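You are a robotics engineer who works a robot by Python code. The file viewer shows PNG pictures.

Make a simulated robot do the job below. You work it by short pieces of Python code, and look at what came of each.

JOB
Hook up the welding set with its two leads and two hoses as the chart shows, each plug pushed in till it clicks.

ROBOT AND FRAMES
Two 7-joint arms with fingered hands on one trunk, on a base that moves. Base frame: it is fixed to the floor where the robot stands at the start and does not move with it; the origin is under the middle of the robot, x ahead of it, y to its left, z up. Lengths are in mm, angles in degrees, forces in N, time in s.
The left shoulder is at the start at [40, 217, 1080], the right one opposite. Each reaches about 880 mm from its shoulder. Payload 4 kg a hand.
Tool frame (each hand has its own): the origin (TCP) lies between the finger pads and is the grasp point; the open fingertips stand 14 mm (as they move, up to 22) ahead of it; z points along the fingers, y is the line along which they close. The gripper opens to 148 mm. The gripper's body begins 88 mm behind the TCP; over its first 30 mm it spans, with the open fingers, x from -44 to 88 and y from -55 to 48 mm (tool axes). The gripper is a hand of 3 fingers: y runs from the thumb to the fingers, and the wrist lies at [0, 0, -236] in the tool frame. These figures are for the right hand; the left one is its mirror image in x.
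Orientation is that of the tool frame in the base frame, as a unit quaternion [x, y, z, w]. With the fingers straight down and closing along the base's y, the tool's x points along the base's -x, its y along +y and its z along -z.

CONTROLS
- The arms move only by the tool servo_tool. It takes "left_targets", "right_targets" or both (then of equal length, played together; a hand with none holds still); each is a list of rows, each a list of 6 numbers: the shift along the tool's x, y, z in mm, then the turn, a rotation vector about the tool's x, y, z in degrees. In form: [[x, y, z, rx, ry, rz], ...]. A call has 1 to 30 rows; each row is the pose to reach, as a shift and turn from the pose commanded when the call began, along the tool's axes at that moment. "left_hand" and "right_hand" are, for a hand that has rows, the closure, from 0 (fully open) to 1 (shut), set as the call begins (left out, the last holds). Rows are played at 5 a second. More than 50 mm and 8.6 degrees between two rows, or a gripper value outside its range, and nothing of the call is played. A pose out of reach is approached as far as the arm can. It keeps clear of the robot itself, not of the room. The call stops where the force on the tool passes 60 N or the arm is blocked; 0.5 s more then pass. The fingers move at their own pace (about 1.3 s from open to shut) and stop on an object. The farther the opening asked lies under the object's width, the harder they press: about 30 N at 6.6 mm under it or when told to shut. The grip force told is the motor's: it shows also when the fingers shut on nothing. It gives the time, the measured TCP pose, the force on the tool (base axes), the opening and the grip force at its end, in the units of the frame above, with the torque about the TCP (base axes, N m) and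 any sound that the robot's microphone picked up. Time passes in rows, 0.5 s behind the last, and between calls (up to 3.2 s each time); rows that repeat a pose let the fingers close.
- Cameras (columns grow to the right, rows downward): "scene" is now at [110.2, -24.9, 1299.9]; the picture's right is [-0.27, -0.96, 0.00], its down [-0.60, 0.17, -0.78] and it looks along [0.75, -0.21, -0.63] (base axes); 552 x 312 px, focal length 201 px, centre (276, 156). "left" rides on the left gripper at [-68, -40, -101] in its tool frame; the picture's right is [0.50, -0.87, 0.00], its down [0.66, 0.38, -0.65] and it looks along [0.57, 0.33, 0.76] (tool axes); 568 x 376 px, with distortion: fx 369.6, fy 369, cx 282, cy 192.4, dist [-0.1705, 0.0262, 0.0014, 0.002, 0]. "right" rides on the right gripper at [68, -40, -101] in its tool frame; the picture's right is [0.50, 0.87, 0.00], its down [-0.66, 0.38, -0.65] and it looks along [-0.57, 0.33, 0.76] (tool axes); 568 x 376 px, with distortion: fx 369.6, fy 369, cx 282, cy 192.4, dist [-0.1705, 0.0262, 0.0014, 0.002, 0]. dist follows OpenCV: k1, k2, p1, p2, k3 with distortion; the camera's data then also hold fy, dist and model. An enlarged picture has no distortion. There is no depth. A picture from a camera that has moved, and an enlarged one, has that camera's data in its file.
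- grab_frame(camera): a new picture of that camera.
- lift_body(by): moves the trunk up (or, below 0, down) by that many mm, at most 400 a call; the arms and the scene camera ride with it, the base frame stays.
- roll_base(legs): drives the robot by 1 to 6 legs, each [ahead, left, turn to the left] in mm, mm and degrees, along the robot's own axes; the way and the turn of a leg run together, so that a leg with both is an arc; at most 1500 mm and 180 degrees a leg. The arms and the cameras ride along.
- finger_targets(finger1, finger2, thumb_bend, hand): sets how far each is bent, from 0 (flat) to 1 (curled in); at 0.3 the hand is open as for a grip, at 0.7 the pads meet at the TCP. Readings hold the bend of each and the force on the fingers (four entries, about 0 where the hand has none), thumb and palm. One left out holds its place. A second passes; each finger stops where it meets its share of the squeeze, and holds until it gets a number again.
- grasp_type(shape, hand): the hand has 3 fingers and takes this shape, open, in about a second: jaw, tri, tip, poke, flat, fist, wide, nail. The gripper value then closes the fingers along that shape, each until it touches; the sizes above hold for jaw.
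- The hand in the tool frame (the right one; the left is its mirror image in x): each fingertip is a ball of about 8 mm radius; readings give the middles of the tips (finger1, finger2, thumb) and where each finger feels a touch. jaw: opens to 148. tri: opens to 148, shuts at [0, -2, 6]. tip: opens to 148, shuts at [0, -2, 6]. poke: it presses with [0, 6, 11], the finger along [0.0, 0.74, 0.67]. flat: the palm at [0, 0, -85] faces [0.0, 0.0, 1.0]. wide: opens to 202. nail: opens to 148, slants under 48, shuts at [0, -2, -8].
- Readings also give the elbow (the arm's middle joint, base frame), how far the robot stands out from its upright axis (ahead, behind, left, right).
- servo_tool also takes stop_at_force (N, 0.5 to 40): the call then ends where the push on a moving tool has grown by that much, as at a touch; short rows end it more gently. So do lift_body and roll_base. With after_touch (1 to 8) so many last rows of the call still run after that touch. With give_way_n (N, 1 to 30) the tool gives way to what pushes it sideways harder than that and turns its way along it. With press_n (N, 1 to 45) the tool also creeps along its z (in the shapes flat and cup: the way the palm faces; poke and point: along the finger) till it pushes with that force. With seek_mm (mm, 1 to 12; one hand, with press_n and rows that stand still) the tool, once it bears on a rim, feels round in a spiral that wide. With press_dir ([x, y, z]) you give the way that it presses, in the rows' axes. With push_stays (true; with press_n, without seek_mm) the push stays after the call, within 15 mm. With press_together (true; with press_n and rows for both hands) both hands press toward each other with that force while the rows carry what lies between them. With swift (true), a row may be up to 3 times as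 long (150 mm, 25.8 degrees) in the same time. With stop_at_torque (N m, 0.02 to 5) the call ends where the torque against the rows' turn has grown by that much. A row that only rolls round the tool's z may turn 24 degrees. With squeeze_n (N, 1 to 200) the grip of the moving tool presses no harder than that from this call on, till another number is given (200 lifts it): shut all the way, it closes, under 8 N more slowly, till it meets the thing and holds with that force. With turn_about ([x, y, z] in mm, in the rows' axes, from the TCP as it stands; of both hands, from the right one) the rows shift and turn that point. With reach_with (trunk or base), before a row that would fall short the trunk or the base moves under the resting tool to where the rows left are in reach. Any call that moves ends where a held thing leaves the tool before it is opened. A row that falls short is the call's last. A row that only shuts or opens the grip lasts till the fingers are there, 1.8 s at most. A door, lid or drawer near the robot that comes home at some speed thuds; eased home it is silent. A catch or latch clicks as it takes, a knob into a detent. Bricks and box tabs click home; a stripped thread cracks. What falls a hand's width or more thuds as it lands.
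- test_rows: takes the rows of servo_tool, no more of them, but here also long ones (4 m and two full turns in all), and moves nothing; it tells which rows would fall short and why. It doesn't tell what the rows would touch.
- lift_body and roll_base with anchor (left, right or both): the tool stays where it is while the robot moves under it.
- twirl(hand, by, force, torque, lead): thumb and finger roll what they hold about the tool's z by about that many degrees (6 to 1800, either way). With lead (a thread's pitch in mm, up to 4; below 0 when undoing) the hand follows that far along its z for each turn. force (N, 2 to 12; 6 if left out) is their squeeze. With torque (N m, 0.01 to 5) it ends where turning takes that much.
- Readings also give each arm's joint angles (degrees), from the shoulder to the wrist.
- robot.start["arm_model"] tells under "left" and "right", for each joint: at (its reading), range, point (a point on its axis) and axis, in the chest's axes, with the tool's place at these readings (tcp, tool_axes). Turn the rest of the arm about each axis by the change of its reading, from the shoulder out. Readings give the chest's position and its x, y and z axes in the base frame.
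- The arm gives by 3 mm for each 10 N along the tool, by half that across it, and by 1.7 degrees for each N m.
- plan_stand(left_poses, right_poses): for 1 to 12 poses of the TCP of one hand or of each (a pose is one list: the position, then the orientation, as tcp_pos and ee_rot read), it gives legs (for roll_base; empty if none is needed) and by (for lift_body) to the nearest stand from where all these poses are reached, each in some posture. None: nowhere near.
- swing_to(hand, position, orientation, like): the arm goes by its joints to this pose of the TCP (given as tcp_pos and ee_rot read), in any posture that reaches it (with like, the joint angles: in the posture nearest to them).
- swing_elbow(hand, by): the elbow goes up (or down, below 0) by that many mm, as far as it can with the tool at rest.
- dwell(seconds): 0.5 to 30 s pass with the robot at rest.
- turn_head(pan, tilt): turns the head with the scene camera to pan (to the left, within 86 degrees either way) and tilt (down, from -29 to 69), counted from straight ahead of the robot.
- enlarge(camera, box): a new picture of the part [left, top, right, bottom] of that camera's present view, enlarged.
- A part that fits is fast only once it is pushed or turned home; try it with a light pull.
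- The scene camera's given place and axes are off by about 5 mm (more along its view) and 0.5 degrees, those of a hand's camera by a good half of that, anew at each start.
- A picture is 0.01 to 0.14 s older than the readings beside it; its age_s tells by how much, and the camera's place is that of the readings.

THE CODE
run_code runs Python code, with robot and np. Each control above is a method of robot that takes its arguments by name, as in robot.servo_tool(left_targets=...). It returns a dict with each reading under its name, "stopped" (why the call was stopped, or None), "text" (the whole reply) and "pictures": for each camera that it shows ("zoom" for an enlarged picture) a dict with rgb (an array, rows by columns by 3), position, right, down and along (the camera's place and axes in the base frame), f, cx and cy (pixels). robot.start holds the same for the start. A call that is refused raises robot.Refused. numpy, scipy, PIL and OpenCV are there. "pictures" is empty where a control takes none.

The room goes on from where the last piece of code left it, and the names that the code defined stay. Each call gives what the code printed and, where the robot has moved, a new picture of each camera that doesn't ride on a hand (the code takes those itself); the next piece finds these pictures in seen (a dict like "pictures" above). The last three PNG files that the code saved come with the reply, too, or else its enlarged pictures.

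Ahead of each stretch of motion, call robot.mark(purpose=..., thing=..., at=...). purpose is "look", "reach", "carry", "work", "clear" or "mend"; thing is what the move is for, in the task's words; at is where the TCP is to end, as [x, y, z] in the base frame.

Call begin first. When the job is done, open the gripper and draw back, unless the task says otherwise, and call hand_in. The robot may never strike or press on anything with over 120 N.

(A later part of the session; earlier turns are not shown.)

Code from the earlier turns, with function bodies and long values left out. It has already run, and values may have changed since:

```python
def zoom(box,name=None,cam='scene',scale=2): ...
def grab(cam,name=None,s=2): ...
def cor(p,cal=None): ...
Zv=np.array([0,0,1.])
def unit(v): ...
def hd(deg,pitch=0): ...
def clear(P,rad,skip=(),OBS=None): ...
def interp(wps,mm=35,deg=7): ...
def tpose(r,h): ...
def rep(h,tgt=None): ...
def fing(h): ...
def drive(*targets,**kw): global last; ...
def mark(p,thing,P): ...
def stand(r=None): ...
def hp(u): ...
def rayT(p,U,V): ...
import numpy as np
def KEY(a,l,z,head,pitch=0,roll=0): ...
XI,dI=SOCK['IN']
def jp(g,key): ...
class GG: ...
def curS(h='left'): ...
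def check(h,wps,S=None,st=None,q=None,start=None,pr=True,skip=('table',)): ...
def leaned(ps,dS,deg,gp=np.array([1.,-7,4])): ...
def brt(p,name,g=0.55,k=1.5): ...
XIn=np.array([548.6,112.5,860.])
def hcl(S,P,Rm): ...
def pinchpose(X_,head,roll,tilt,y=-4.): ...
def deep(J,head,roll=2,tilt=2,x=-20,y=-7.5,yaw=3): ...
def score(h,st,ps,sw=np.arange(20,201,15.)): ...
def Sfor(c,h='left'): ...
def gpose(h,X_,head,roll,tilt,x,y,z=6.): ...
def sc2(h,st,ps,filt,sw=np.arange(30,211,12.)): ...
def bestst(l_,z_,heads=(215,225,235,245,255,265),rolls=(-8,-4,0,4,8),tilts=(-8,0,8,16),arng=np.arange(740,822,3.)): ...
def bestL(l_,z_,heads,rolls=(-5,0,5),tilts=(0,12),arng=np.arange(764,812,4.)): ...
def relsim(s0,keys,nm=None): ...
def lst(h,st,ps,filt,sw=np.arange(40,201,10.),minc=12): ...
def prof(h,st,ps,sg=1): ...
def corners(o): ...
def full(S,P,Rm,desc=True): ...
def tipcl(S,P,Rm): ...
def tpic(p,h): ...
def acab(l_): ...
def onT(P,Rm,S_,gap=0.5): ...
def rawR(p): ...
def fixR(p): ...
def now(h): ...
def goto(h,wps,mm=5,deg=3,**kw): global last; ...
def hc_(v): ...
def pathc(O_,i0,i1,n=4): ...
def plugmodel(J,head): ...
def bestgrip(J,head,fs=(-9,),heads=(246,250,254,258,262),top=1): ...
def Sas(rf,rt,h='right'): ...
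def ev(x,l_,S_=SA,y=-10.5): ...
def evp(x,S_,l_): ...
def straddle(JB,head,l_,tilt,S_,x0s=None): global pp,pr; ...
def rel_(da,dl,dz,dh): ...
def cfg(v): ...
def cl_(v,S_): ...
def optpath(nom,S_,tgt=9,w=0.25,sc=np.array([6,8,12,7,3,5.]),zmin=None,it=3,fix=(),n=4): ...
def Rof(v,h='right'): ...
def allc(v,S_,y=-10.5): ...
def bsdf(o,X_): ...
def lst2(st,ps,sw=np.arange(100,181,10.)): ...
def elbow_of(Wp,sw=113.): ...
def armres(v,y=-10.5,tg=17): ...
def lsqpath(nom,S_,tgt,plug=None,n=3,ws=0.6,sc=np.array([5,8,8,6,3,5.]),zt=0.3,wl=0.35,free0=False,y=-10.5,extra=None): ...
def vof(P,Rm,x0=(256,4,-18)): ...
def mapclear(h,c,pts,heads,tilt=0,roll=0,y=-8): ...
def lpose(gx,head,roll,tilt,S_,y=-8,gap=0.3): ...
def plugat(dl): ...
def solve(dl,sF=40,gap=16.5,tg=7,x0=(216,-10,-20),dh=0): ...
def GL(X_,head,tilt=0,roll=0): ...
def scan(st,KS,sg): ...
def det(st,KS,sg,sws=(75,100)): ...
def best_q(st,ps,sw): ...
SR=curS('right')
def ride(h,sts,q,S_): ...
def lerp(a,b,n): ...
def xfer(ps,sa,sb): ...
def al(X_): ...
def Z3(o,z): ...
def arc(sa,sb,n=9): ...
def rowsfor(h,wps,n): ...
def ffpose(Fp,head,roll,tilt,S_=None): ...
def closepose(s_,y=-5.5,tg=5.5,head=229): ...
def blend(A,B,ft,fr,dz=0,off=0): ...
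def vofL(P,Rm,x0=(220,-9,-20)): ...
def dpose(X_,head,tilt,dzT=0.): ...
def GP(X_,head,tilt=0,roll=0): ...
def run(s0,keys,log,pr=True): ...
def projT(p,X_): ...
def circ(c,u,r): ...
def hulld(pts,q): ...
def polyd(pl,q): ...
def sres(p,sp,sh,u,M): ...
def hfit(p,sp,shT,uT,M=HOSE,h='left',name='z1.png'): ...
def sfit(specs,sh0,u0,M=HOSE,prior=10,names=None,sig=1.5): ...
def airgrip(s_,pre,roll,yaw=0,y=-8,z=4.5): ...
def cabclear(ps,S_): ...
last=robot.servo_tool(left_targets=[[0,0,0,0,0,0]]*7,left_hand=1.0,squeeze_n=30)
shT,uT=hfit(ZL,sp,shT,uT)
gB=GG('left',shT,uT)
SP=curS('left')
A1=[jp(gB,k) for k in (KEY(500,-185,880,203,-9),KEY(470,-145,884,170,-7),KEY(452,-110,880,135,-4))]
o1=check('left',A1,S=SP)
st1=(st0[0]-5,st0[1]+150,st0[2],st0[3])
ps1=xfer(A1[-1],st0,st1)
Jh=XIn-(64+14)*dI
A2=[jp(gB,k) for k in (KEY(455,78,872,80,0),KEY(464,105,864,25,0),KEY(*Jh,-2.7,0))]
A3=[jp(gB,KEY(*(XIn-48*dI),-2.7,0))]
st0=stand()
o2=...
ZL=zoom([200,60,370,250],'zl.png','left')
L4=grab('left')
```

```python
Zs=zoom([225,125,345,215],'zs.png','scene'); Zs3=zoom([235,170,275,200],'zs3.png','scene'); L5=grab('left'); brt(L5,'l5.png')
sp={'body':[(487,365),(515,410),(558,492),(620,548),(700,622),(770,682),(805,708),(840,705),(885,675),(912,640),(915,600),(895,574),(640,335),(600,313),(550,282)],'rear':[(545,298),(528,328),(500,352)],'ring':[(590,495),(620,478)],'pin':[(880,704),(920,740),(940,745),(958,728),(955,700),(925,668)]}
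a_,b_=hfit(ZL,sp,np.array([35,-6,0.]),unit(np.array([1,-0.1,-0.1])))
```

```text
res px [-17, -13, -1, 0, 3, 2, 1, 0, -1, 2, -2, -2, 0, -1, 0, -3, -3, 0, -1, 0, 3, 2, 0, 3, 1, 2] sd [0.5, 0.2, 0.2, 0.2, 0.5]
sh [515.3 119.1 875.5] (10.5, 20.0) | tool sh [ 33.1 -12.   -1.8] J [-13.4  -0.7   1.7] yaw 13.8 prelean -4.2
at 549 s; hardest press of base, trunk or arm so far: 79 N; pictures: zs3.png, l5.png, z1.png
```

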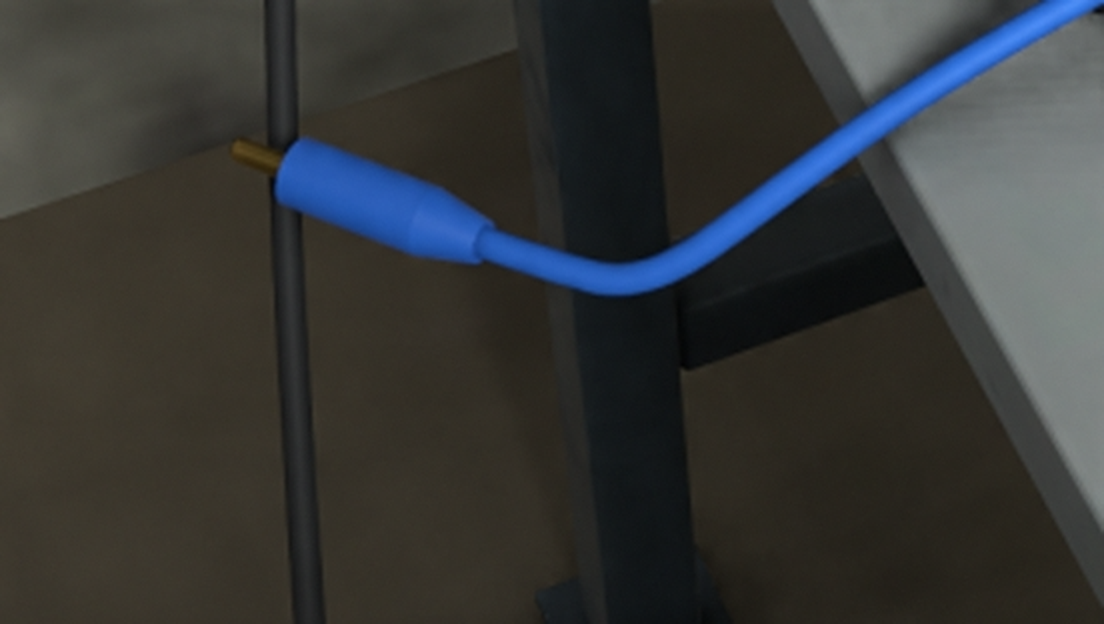

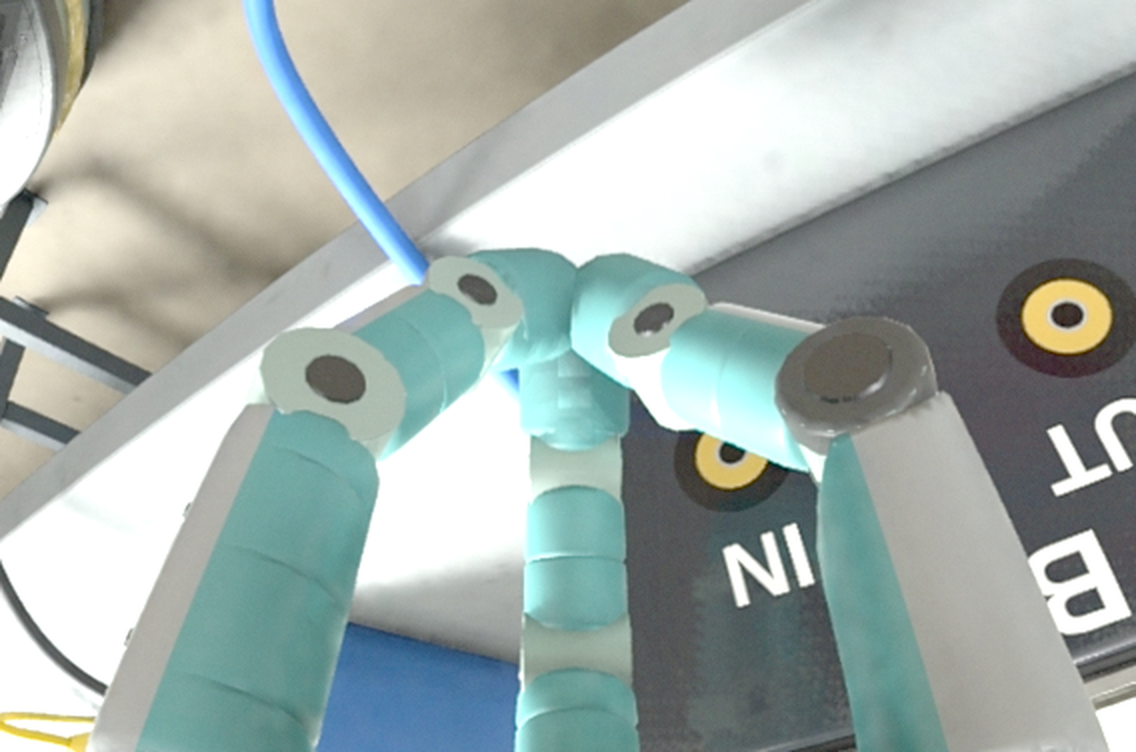

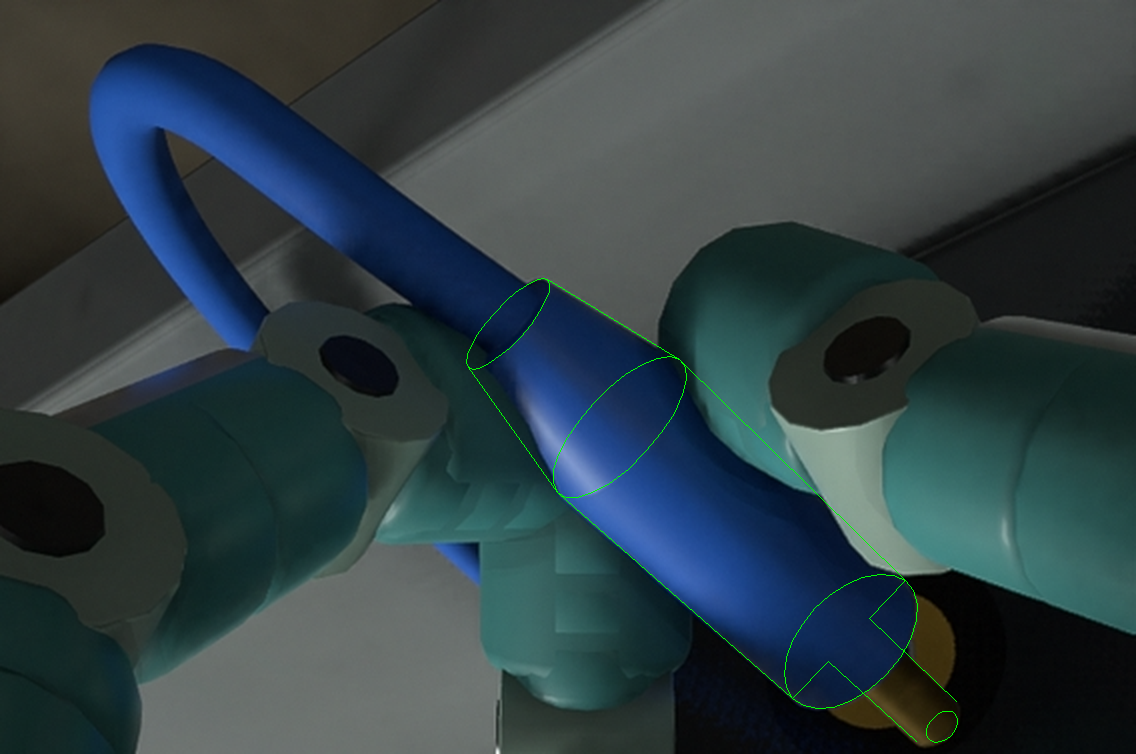

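```python
Zs3=zoom([235,170,275,200],'zs3.png','scene'); L5=grab('left'); brt(L5,'l5.png')
pl2=np.array([(487,243),(540,263),(580,276),(620,280),(660,269),(700,245),(780,192),(870,128),(960,72),(1090,0)],float); Z2c=cor(Zs3)
for U,V in [(259,0),(268,45),(290,95),(330,160),(370,215),(420,275)]:
    o_,d_=rayT(L5,U,V); ts=np.linspace(60,420,721); Xs_=o_+ts[:,None]*d_; dd=polyd(pl2,projT(Z2c,Xs_)); i=np.argmin(dd); print(Xs_[i].round(0),dd[i].round(1),projT(Z2c,Xs_[i]).round(0))
sp={'body':[(303,138),(360,157),(440,187),(470,206),(494,226),(478,264),(450,262),(412,254),(340,227),(283,204),(276,185),(287,152)],'ring':[(417,212),(425,196),(410,235)],'rear':[(478,238),(485,228),(476,252)],'pin':[(238,139),(260,147),(231,150),(236,161),(262,172)]}
for z0 in (770,790,810):
    o_,d_=rayT(Zs3,290,171); s0=o_+d_*(z0-o_[2])/d_[2]
    sh,u=sfit([(Zs3,sp)],s0,hd(150)+[0,0,-0.1],prior=30,names=['o1.png']); print(sh.round(0),hp(u),(sh-48*u).round(0))
```

```text
[431.  71. 773.] 0.4 [[615. 280.]]
[439.  67. 778.] 0.1 [[656. 270.]]
[449.  64. 785.] 0.3 [[704. 243.]]
[465.  63. 794.] 0.4 [[772. 198.]]
[479.  63. 802.] 0.2 [[833. 154.]]
[497.  63. 810.] 0.9 [[909. 102.]]
res px [0, -1, 0, 0, -1, 0, 1, -1, 0, -1, 1, 2, -1, -4, -1, -1, 0, 1, 2, 3, 1, 2, 0] sd [0.9, 5.8, 7.1, 0.9, 1.3]
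[379. 135. 765.] (130.9, -0.5) [410.  98. 765.]
res px [0, -1, 0, 0, -1, -1, 1, -1, 0, -1, 1, 2, -1, -4, -1, -1, 0, 1, 2, 3, 0, 2, 0] sd [1.0, 6.1, 7.4, 0.9, 1.3]
[379. 133. 766.] (130.7, -0.7) [410.  97. 767.]
res px [0, -1, -1, 0, -1, -1, 1, -1, 0, -1, 1, 2, -1, -4, -1, -1, 0, 1, 2, 3, 0, 2, 0] sd [1.0, 6.3, 7.7, 1.0, 1.3]
[378. 133. 767.] (130.7, -0.8) [410.  96. 768.]
at 549 s; hardest press of base, trunk or arm so far: 79 N; pictures: zs3.png, l5.png, o1.png
```

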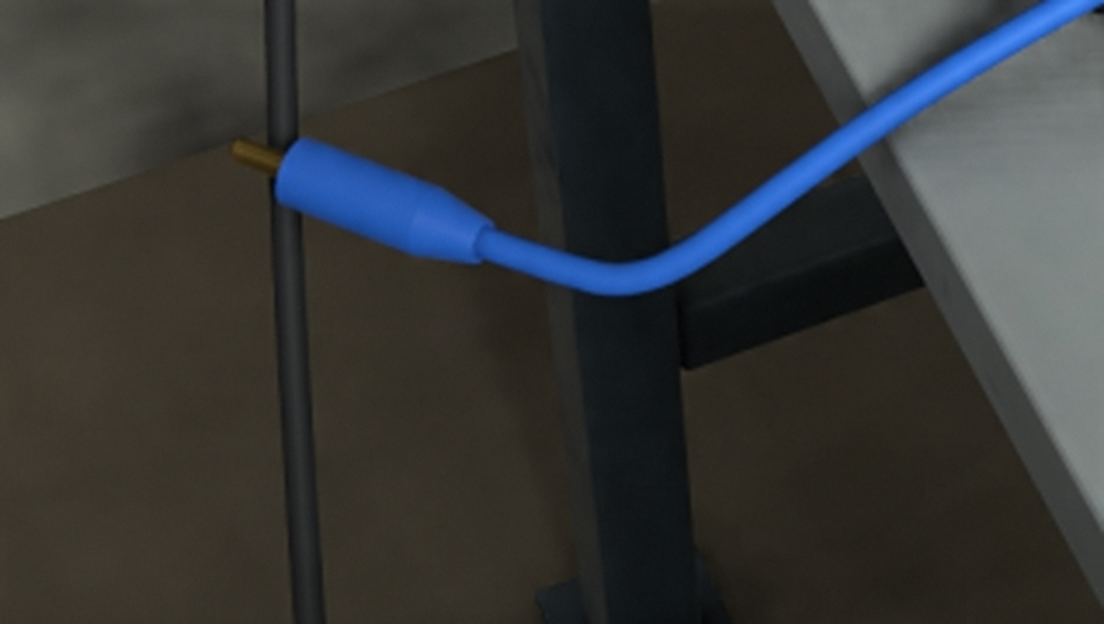

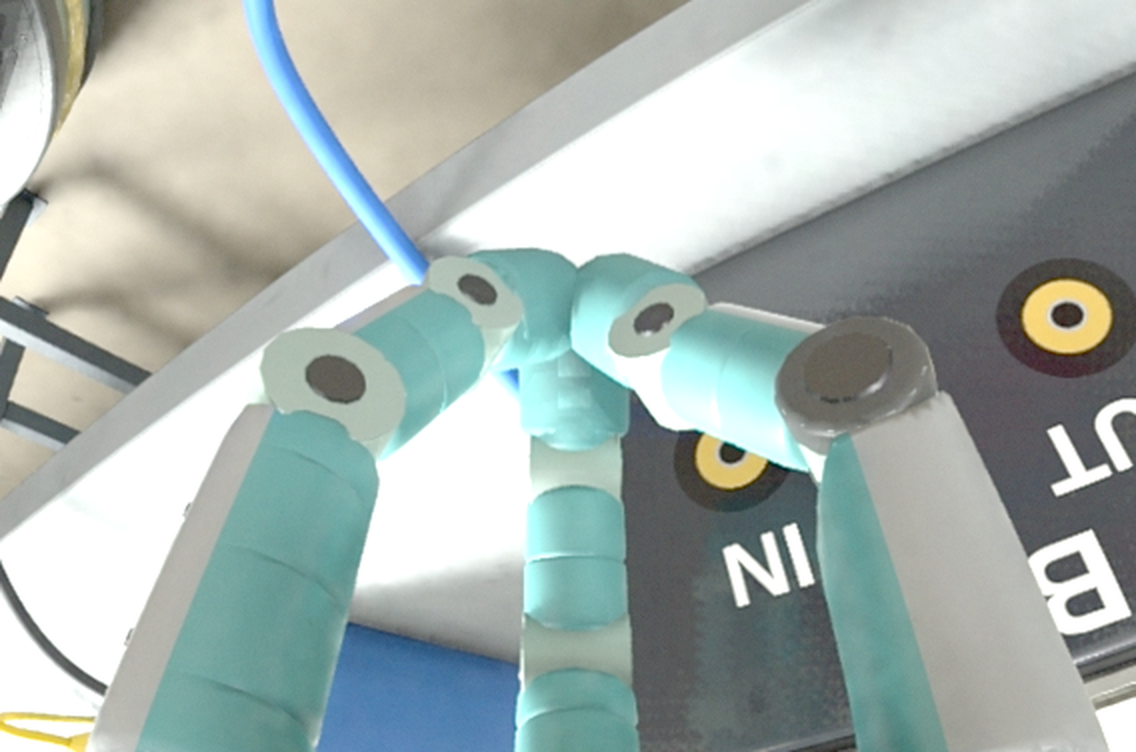

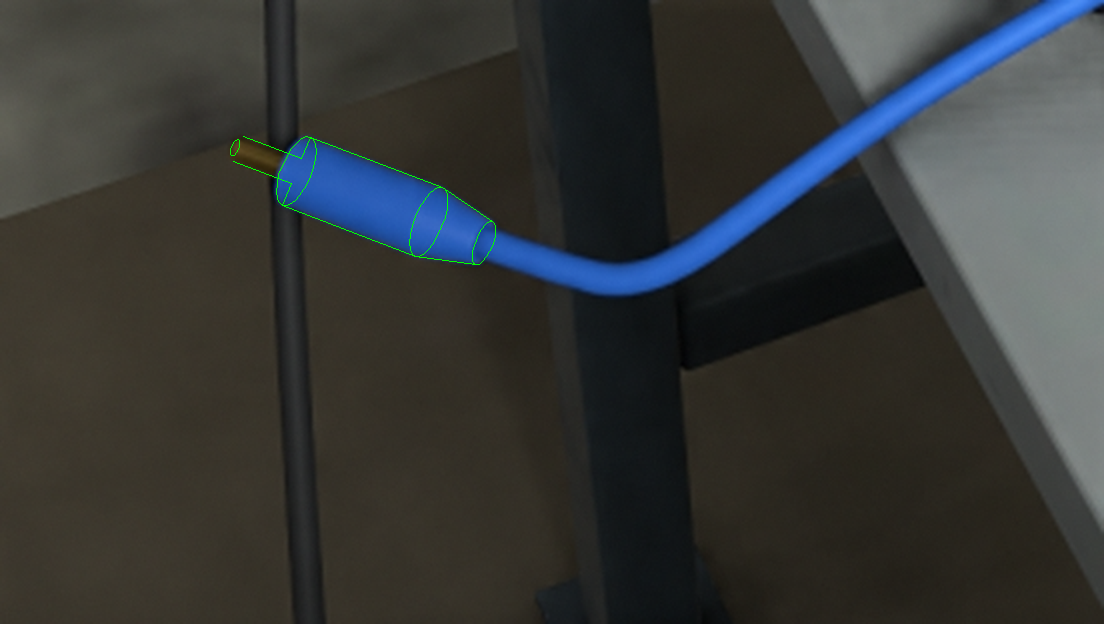

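```python
print(al(last['left_torque']),al(last['left_contact_force']),last['time_s'])
shB=np.array([378.5,133,767.]); uB=hd(130.8); JB=shB-48*uB
SO=Sfor(0.76,'left')
for pre,roll in ((20,0),(20,15),(20,-15)):
    PG=airgrip(23,pre,roll,0,y=-6); PH=(PG[0]-PG[1][:,2]*40,PG[1])
    PM=GP((425,100,850),65,18)
    o=check('left',[PM,PH,PG],S=SO,skip=()); print(np.array(o['q'])[::6].round(0).tolist())
```

```text
[-0.  -0.1  0.1] [ 1.9 -0.3 -0.2] 546.9
check {'err': 0.3, 'arm': (57.5, 'board', 12, 30), 'hand': (18.8, 'table', 4, 29), 'marg': 30} [  65.   66. -117.   77.   89.  -63.   70.] sw 130
[[75.0, 80.0, -113.0, 83.0, 108.0, -42.0, -93.0], [76.0, 83.0, -116.0, 95.0, 81.0, -43.0, -38.0], [75.0, 83.0, -116.0, 101.0, 69.0, -54.0, 9.0], [73.0, 78.0, -116.0, 98.0, 72.0, -64.0, 42.0], [71.0, 72.0, -117.0, 90.0, 83.0, -70.0, 66.0], [65.0, 66.0, -117.0, 77.0, 89.0, -63.0, 70.0]]
check {'err': 0.3, 'arm': (16.3, 'board', 12, 30), 'hand': (7.3, 'table', 4, 28), 'marg': 29} [  64.   57. -117.   56.  115.  -75.   49.] sw 132
[[75.0, 80.0, -113.0, 83.0, 108.0, -42.0, -93.0], [76.0, 83.0, -116.0, 95.0, 81.0, -43.0, -38.0], [75.0, 83.0, -116.0, 101.0, 69.0, -54.0, 9.0], [74.0, 75.0, -117.0, 93.0, 82.0, -68.0, 36.0], [73.0, 64.0, -118.0, 75.0, 103.0, -77.0, 50.0], [64.0, 57.0, -117.0, 56.0, 115.0, -75.0, 49.0]]
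check {'err': 0.3, 'arm': (93.1, 'board', 12, 30), 'hand': (23.2, 'torch', 11, 0), 'marg': 31} [  61.   71. -116.   90.   61.  -59.   96.] sw 132
[[75.0, 80.0, -113.0, 83.0, 108.0, -42.0, -93.0], [76.0, 83.0, -116.0, 95.0, 81.0, -43.0, -38.0], [75.0, 83.0, -116.0, 101.0, 69.0, -54.0, 9.0], [71.0, 80.0, -116.0, 102.0, 62.0, -60.0, 49.0], [67.0, 77.0, -115.0, 100.0, 61.0, -65.0, 84.0], [61.0, 71.0, -116.0, 90.0, 61.0, -59.0, 96.0]]
at 549 s; hardest press of base, trunk or arm so far: 79 N; pictures: none, as the robot has not moved
```

```python
print(np.round(al(last['left_torque']),3).tolist(),last['left_torque'])
PG=airgrip(23,20,-10,0,y=-6); PH=(PG[0]-PG[1][:,2]*38,PG[1]); PM=GP((425,105,852),62,18,-4)
o=check('left',[PM,PH],S=SO,skip=())
if o['ok'] and o['hand'][0]>12:
    mark('mend','blue hose plug (slipped): take it again',PG[0])
    goto('left',[PM,PH],mm=14,deg=7,hold=1,left_hand=0.76)
    ZL=zoom([190,20,380,230],'zl.png','left'); Zs3=zoom([225,160,285,205],'zs3.png','scene')
```

```text
[-0.015, -0.079, 0.11] [-0.04, -0.07, 0.11]
check {'err': 0.3, 'arm': (94.4, 'board', 12, 27), 'hand': (23.5, 'torch', 11, 0), 'marg': 31} [  67.   73. -116.   94.   72.  -68.   90.] sw 126
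left stop None t 553.3 P [403.4 104.3 805.8] F [-0.6  0.6  0.2] T [ 0.  0. -0.] q [  69.   73. -118.   94.   72.  -67.   90.] sw 127 elbow [ 239.   36. 1234.] 
  >> left joints allow a turn about the tool's z of: [260.0, -80.0]
  >> hardest press of base, trunk or arm so far: 79 N
  >> stops so far: 2
left tips [[-21.3, 12.2, 6.2], [22.2, 12.5, 6.1], [0.1, -25.7, 5.7]] bend [0.61, 0.61, 0.61] ff [0.1, 0.0, 0.0, 0.1, 0.1, 0.0] w 34.6 gf 0.0
at 553 s; hardest press of base, trunk or arm so far: 79 N; pictures: scene, zl.png, zs3.png
```

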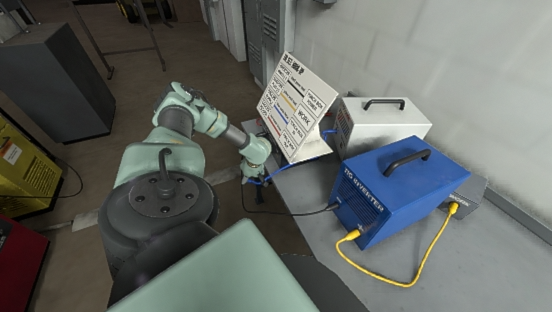

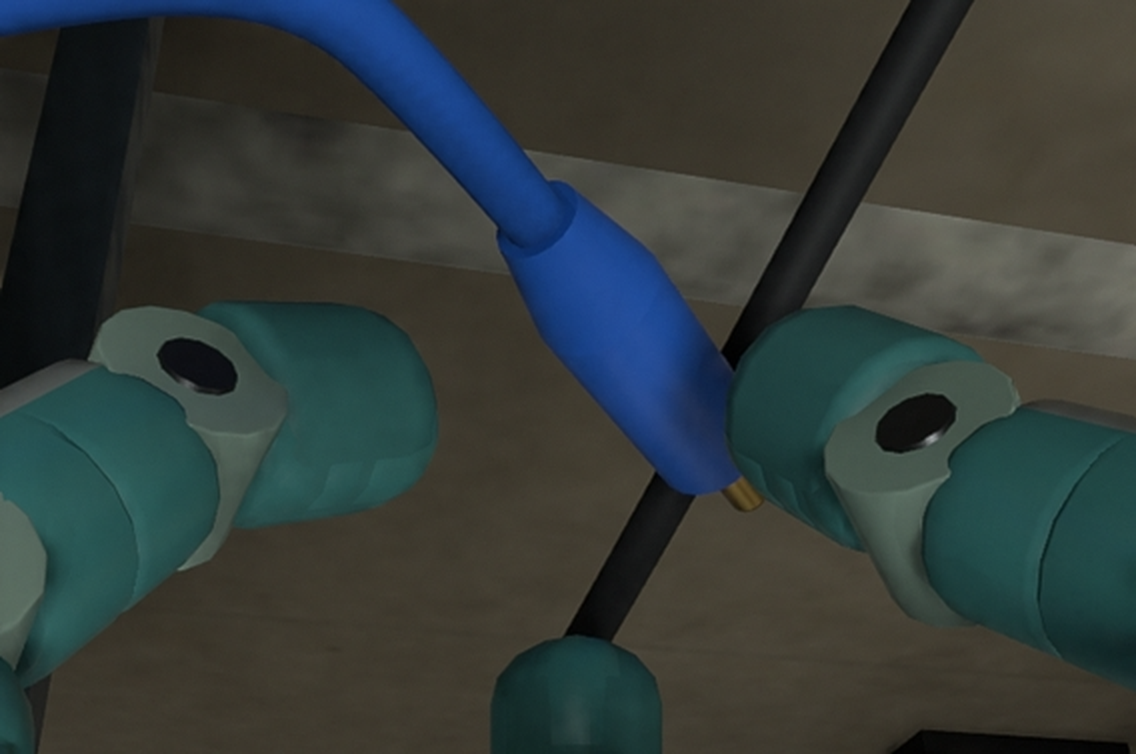

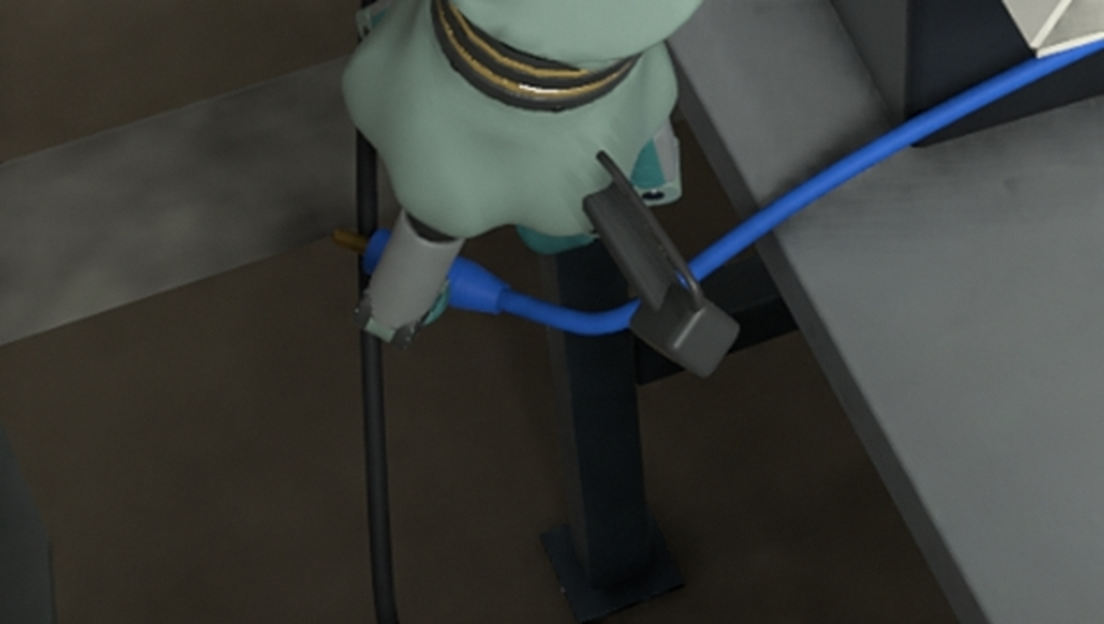

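```python
sp={'body':[(497,238),(515,280),(540,336),(590,394),(640,452),(668,483),(695,494),(718,491),(700,322),(675,287),(652,254),(610,220),(575,191),(558,181)],'rear':[(577,203),(567,232),(545,250),(520,248)],'pin':[(730,500),(745,511),(760,506)]}
Pn,Rn=now('left'); shT,uT=hfit(ZL,sp,Rn.T@(shB-Pn),Rn.T@uB)
shB,uB=Pn+Rn@shT,Rn@uT; JB=shB-48*uB
plb=np.array([(365,0),(366,130),(367,200),(372,340),(376,460),(386,620)],float); Z2c=cor(Zs3); bl=[]
for U,V in [(940,0),(860,150),(775,300),(680,480),(595,630)]:
    o_,d_=rayT(ZL,U,V); ts=np.linspace(60,420,721); Xs_=o_+ts[:,None]*d_; dd=polyd(plb,projT(Z2c,Xs_)); i=np.argmin(dd); print(Xs_[i].round(0),dd[i].round(1),projT(Z2c,Xs_[i]).round(0)); bl.append(Xs_[i])
```

```text
res px [0, 0, 0, 0, 0, 0, 0, 1, 0, 0, 0, -1, 0, 1, 0, -1, -1, 0, 1, 0, 10] sd [0.3, 0.7, 0.5, 0.2, 0.4]
sh [376.7 133.1 771.4] (131.7, 0.7) | tool sh [24.1 -7.9 47. ] J [-21.   -7.2  30.8] yaw 1.0 prelean 19.8
[358.  89. 733.] 0.0 [[375. 433.]]
[364. 104. 744.] 0.1 [[373. 374.]]
[370. 121. 755.] 0.1 [[371. 308.]]
[378. 144. 771.] 0.3 [[368. 223.]]
[386. 165. 786.] 0.3 [[366. 143.]]
at 553 s; hardest press of base, trunk or arm so far: 79 N; pictures: z1.png
```

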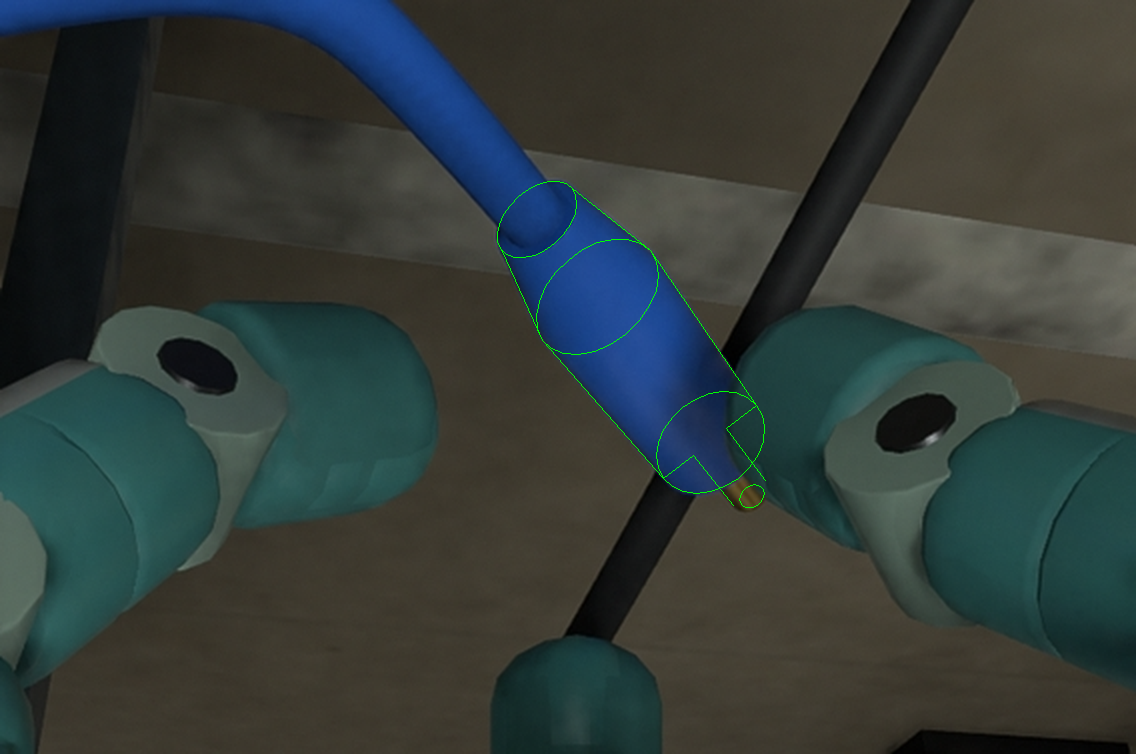

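```python
Jt=shT-48*uT; dT=(Jt+23.5*uT)-np.array([0,-5.2,6.3]); print(dT)
PG=(Pn+Rn@dT,Rn); SO=Sfor(0.79,'left'); o=check('left',[PG],S=SO,skip=())
blk2=np.vstack([np.linspace(a_,b_,8) for a_,b_ in zip(bl[:-1],bl[1:])]); print((np.linalg.norm((PG[0]+SO[:,:3]@Rn.T)[:,None]-blk2[None],axis=2).min(1)-SO[:,3]-4)[[0,7,8,14]])
if o['ok']:
    mark('reach','blue hose plug',PG[0])
    goto('left',[(PG[0]-Rn[:,2]*18,Rn),PG],mm=5,hold=1,left_hand=0.79)
    ZL=zoom([200,60,370,250],'zl.png','left')
```

```text
[ 1.1 -2.3 32.4]
check {'err': 0.2, 'arm': (84.0, 'board', 12, 2), 'hand': (28.3, 'table', 4, 1), 'marg': 28} [  65.   70. -119.   87.   70.  -61.   89.] sw 132
[38.4  5.4  7.7 12.4]
left stop None t 555.9 P [396.4 118.  775.4] F [-0.6 -0.3 -1.4] T [ 0. -0. -0.] q [  65.   70. -118.   87.   70.  -60.   88.] sw 131 elbow [ 248.   28. 1220.] 
  >> left joints allow a turn about the tool's z of: [260.0, -80.0]
  >> hardest press of base, trunk or arm so far: 79 N
  >> stops so far: 2
left tips [[-20.9, 11.8, 6.3], [20.6, 12.8, 6.4], [-0.1, -22.7, 6.2]] bend [0.61, 0.62, 0.62] ff [0.1, 0.0, 0.0, 0.0, 0.0, 0.0] w 30.4 gf 0.0
at 556 s; hardest press of base, trunk or arm so far: 79 N; pictures: scene, zl.png
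```

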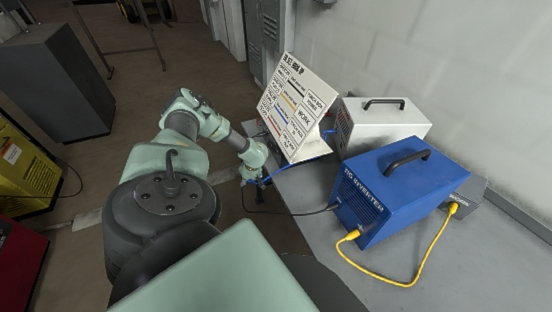

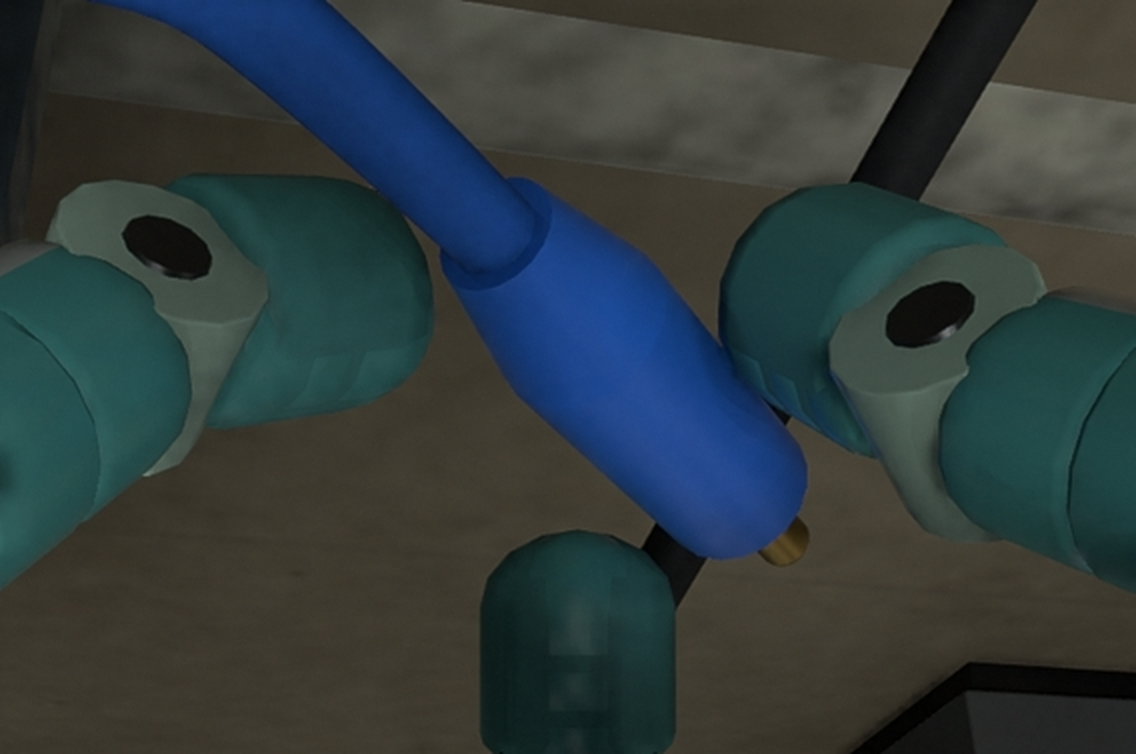

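```python
sp={'body':[(441,262),(470,315),(513,390),(570,443),(640,508),(685,546),(722,559),(760,549),(795,516),(807,478),(795,440),(750,385),(700,320),(660,272),(642,253),(590,220),(545,188),(520,177)],'rear':[(551,208),(538,250),(510,280),(475,290)],'pin':[(768,560),(784,566),(802,557),(809,540)]}
shT,uT=hfit(ZL,sp,shT-dT,uT); Jt=shT-48*uT; g0=Jt-Jt[0]/uT[0]*uT; s0=-Jt[0]/uT[0]; print('at x=0',g0,'s',s0)
if 4<g0[2]<7.5 and 21<s0<26 and -8<g0[1]<-3:
    last=robot.servo_tool(left_targets=[[0,0,0,0,0,0]]*7,left_hand=1.0,squeeze_n=30); rep('left'); fing('left')
    ZL=zoom([200,60,370,250],'zl.png','left')
```

```text
res px [0, -1, 0, 0, 1, -1, 0, 1, 1, 0, -1, -1, 0, -1, -1, -1, 1, 2, -1, 0, 0, -1, 0, 1, 1, 0] sd [0.2, 0.5, 0.3, 0.2, 0.2]
sh [377.7 132.  772. ] (131.4, 0.4) | tool sh [21.6 -6.4 13.5] J [-23.5  -5.8  -3.1] yaw 0.8 prelean 20.3
at x=0 [ 0.  -6.1  5.5] s 25.001177275917374
left stop None t 557.7 P [396.4 117.8 775.3] F [ 0.4 -0.4 -0.4] T [-0. -0.  0.] q [  65.   70. -118.   87.   70.  -60.   88.] sw 131 elbow [ 248.   28. 1220.] 
  >> left_mean force: [-0.22, -0.14, -0.09]
  >> left_touch: [[-3.6, 4.3, 2.1], [3.2, 4.2, 4.1], [-0.1, -11.6, 5.0]]
  >> right_mean force: [-0.21, -0.12, -0.04]
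  >> left joints allow a turn about the tool's z of: [260.0, -80.0]
  >> hardest press of base, trunk or arm so far: 79 N
  >> stops so far: 2
left tips [[-6.4, 6.5, 2.0], [5.2, 7.1, 1.5], [-0.2, -16.5, 5.2]] bend [0.71, 0.71, 0.64] ff [22.9, 24.7, 0.0, 0.0, 32.3, 0.1] w 19.4 gf 30.0
at 558 s; hardest press of base, trunk or arm so far: 79 N; pictures: scene, z1.png, zl.png
```

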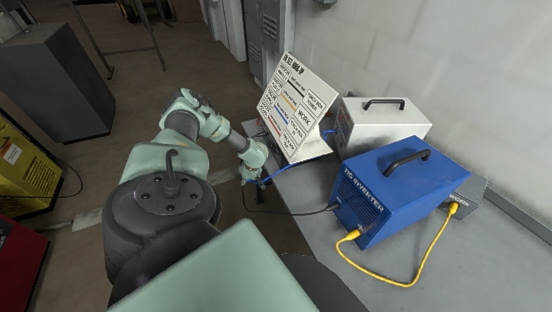

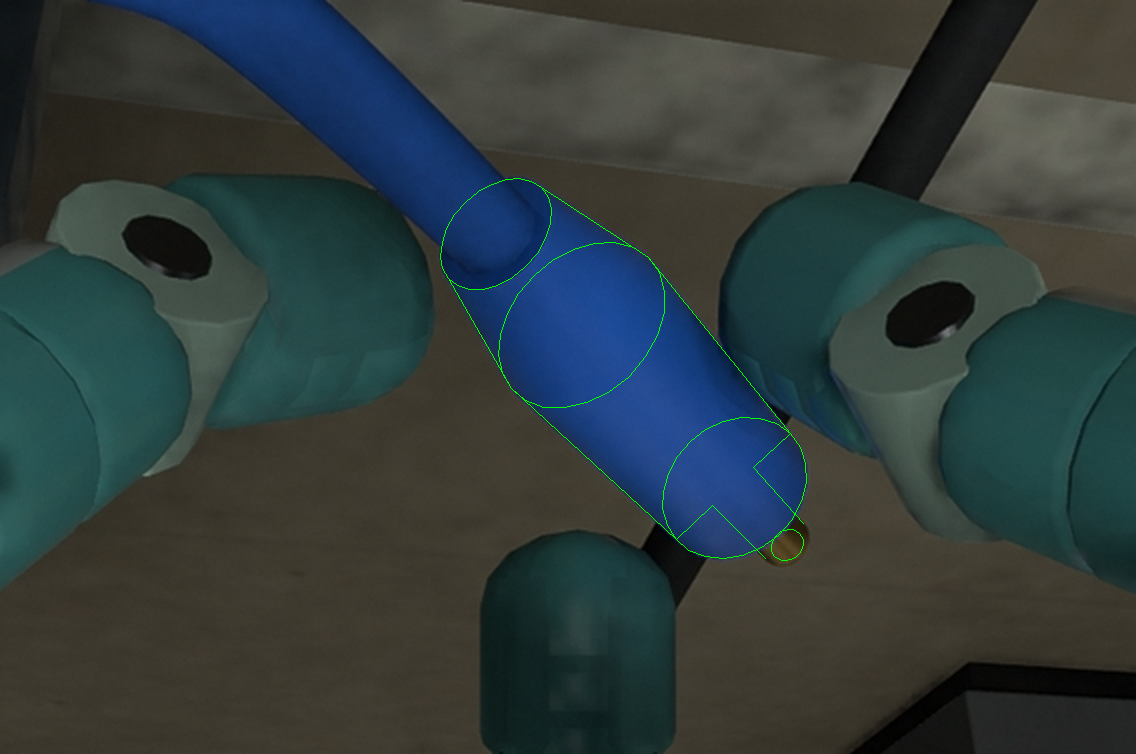

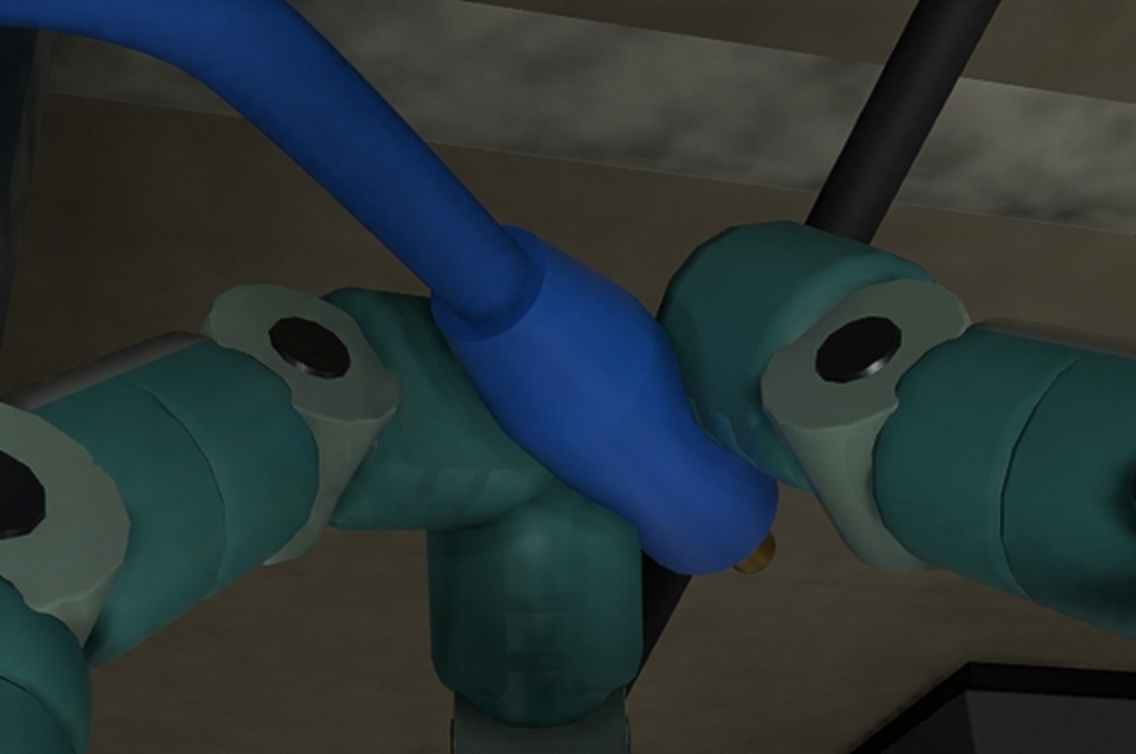

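```python
sp={'body':[(431,300),(455,355),(495,420),(650,557),(680,574),(715,572),(750,556),(772,525),(777,492),(660,328),(633,295),(590,268),(540,237),(512,225)],'rear':[(545,275),(535,300),(505,330),(468,339)],'pin':[(740,571),(755,573),(770,564),(776,548)]}
shT,uT=hfit(ZL,sp,shT,uT); Jt=shT-48*uT; g0=Jt-Jt[0]/uT[0]*uT; s0=-Jt[0]/uT[0]; print('at x=0',g0,'s',s0)
gB=GG('left',shT,uT); SP=curS('left'); SP[[4,11,18],3]+=2
B1=[jp(gB,k) for k in (KEY(416,92,810,125,0,-8),KEY(436,85,860,100,0,-3),KEY(456,98,866,55,0,0))]
o1=check('left',B1,S=SP,skip=())
for dep in (0,5.5,10,16):
    for ln in (0,4,8,12):
        ps=jp(gB,KEY(*(XIn-(64-dep)*dI),-2.7,0)); ps=leaned(ps,dI,ln,gp=g0)
        print(dep,ln,clear(ps[0]+SP[:,:3]@ps[1].T,SP[:,3]),end=' | ')
    print()
```

```text
res px [0, 1, -1, 0, 1, -1, 2, 1, -1, -1, -1, -1, 1, 0, -1, -1, 0, 0, 1, 0, 0, 1] sd [0.2, 0.5, 0.3, 0.2, 0.2]
sh [379.9 134.8 772.3] (128.6, -3.2) | tool sh [22.3 -2.8 13.9] J [-21.4  -4.   -5.8] yaw -1.5 prelean 24.2
at x=0 [ 0.  -3.4  3.8] s 23.527932582967214
check {'err': 0.3, 'arm': (84.5, 'board', 12, 0), 'hand': (36.3, 'table', 4, 0), 'marg': 29} [  78.   80. -118.   99.   62.  -53.   11.] sw 120
0 0 (12.9, 'torch', 11) | 0 4 (16.6, 'torch', 11) | 0 8 (20.5, 'torch', 11) | 0 12 (24.4, 'torch', 11) | 
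5.5 0 (7.4, 'torch', 11) | 5.5 4 (11.1, 'torch', 11) | 5.5 8 (15.0, 'torch', 11) | 5.5 12 (18.9, 'torch', 11) | 
10 0 (2.9, 'torch', 11) | 10 4 (6.6, 'torch', 11) | 10 8 (10.5, 'torch', 11) | 10 12 (14.4, 'torch', 11) | 
16 0 (-3.1, 'torch', 11) | 16 4 (0.6, 'torch', 11) | 16 8 (4.5, 'torch', 11) | 16 12 (8.4, 'torch', 11) |
at 558 s; hardest press of base, trunk or arm so far: 79 N; pictures: z1.png
```

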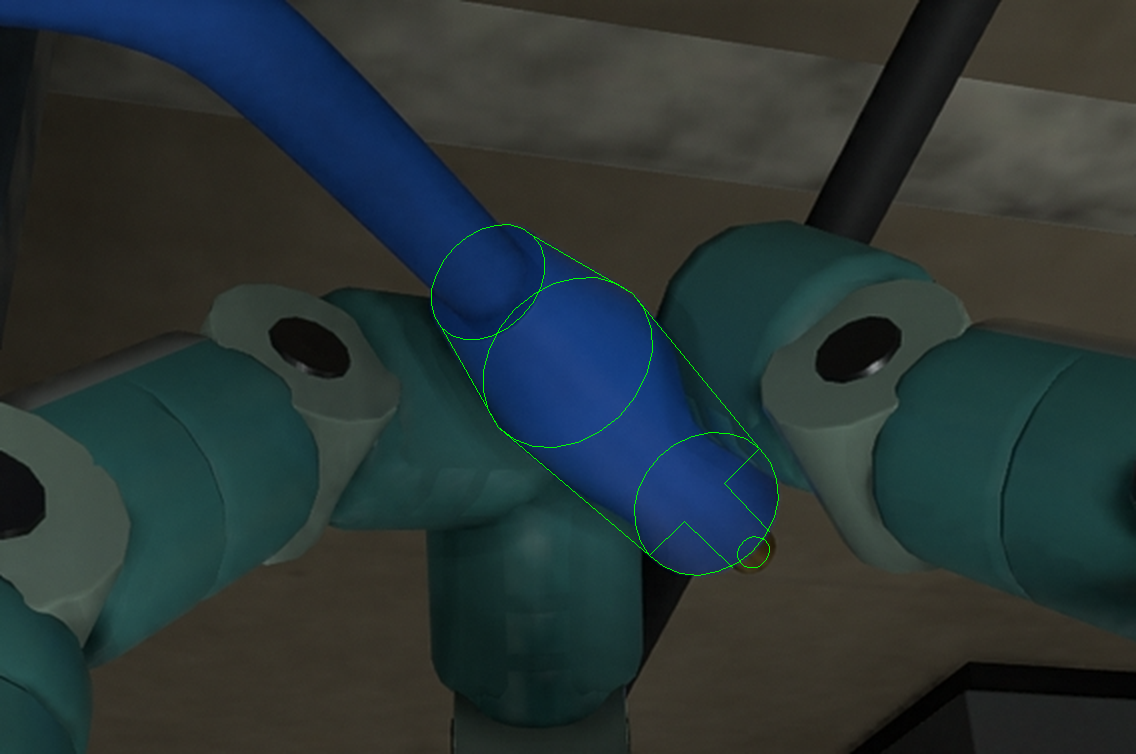

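```python
def tq(h='left'):
    T_=al(last[h+'_torque'])*1000; F_=al(last.get(h+'_mean force',last[h+'_contact_force'])); P_,R_=tpose(last,h); u_=R_@uT; g_=R_@g0
    M_=T_-np.cross(g_,F_); lf=unit(np.cross(Zv,u_)); print('F',F_.round(1),'M about grip: roll %.0f nose-up %.0f yaw %.0f'%(M_@u_,-M_@lf,M_@np.cross(u_,lf)))
tq()
if o1['ok']:
    mark('carry','blue hose plug to TORCH BOX IN',jp(gB,KEY(*(XIn-68*dI),-2.7,0))[0])
    goto('left',B1,mm=8,deg=5,hold=2); tq()
    ZL=zoom([200,60,370,250],'zl.png','left'); Zs3=zoom([225,125,305,195],'zs3.png','scene')
```

```text
F [-0.2 -0.2 -0.1] M about grip: roll 4 nose-up -18 yaw 30
left stop None t 562.8 P [469.8 116.1 868.4] F [ 0.3  0.4 -0.7] T [0.  0.  0.1] q [  78.   81. -117.  100.   62.  -52.   11.] sw 120 elbow [ 199.   38. 1261.] 
  >> left_mean force: [0.99, -0.21, -0.51]
  >> left_touch: [[-5.8, 2.4, 2.2], [4.1, 2.2, 3.9], [-0.8, -14.7, 4.3]]
  >> right_mean force: [0.02, 0.15, -0.19]
  >> left joints allow a turn about the tool's z of: [190.0, -160.0]
  >> hardest press of base, trunk or arm so far: 79 N
  >> stops so far: 2
left tips [[-7.2, 4.8, 3.2], [4.6, 6.4, 1.3], [-0.4, -18.4, 6.3]] bend [0.71, 0.71, 0.64] ff [24.0, 23.0, 0.0, 0.0, 38.2, 0.0] w 18.3 gf 29.7
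F [ 1.   0.1 -0.5] M about grip: roll 37 nose-up 22 yaw 93
at 563 s; hardest press of base, trunk or arm so far: 79 N; pictures: scene, zl.png, zs3.png
```

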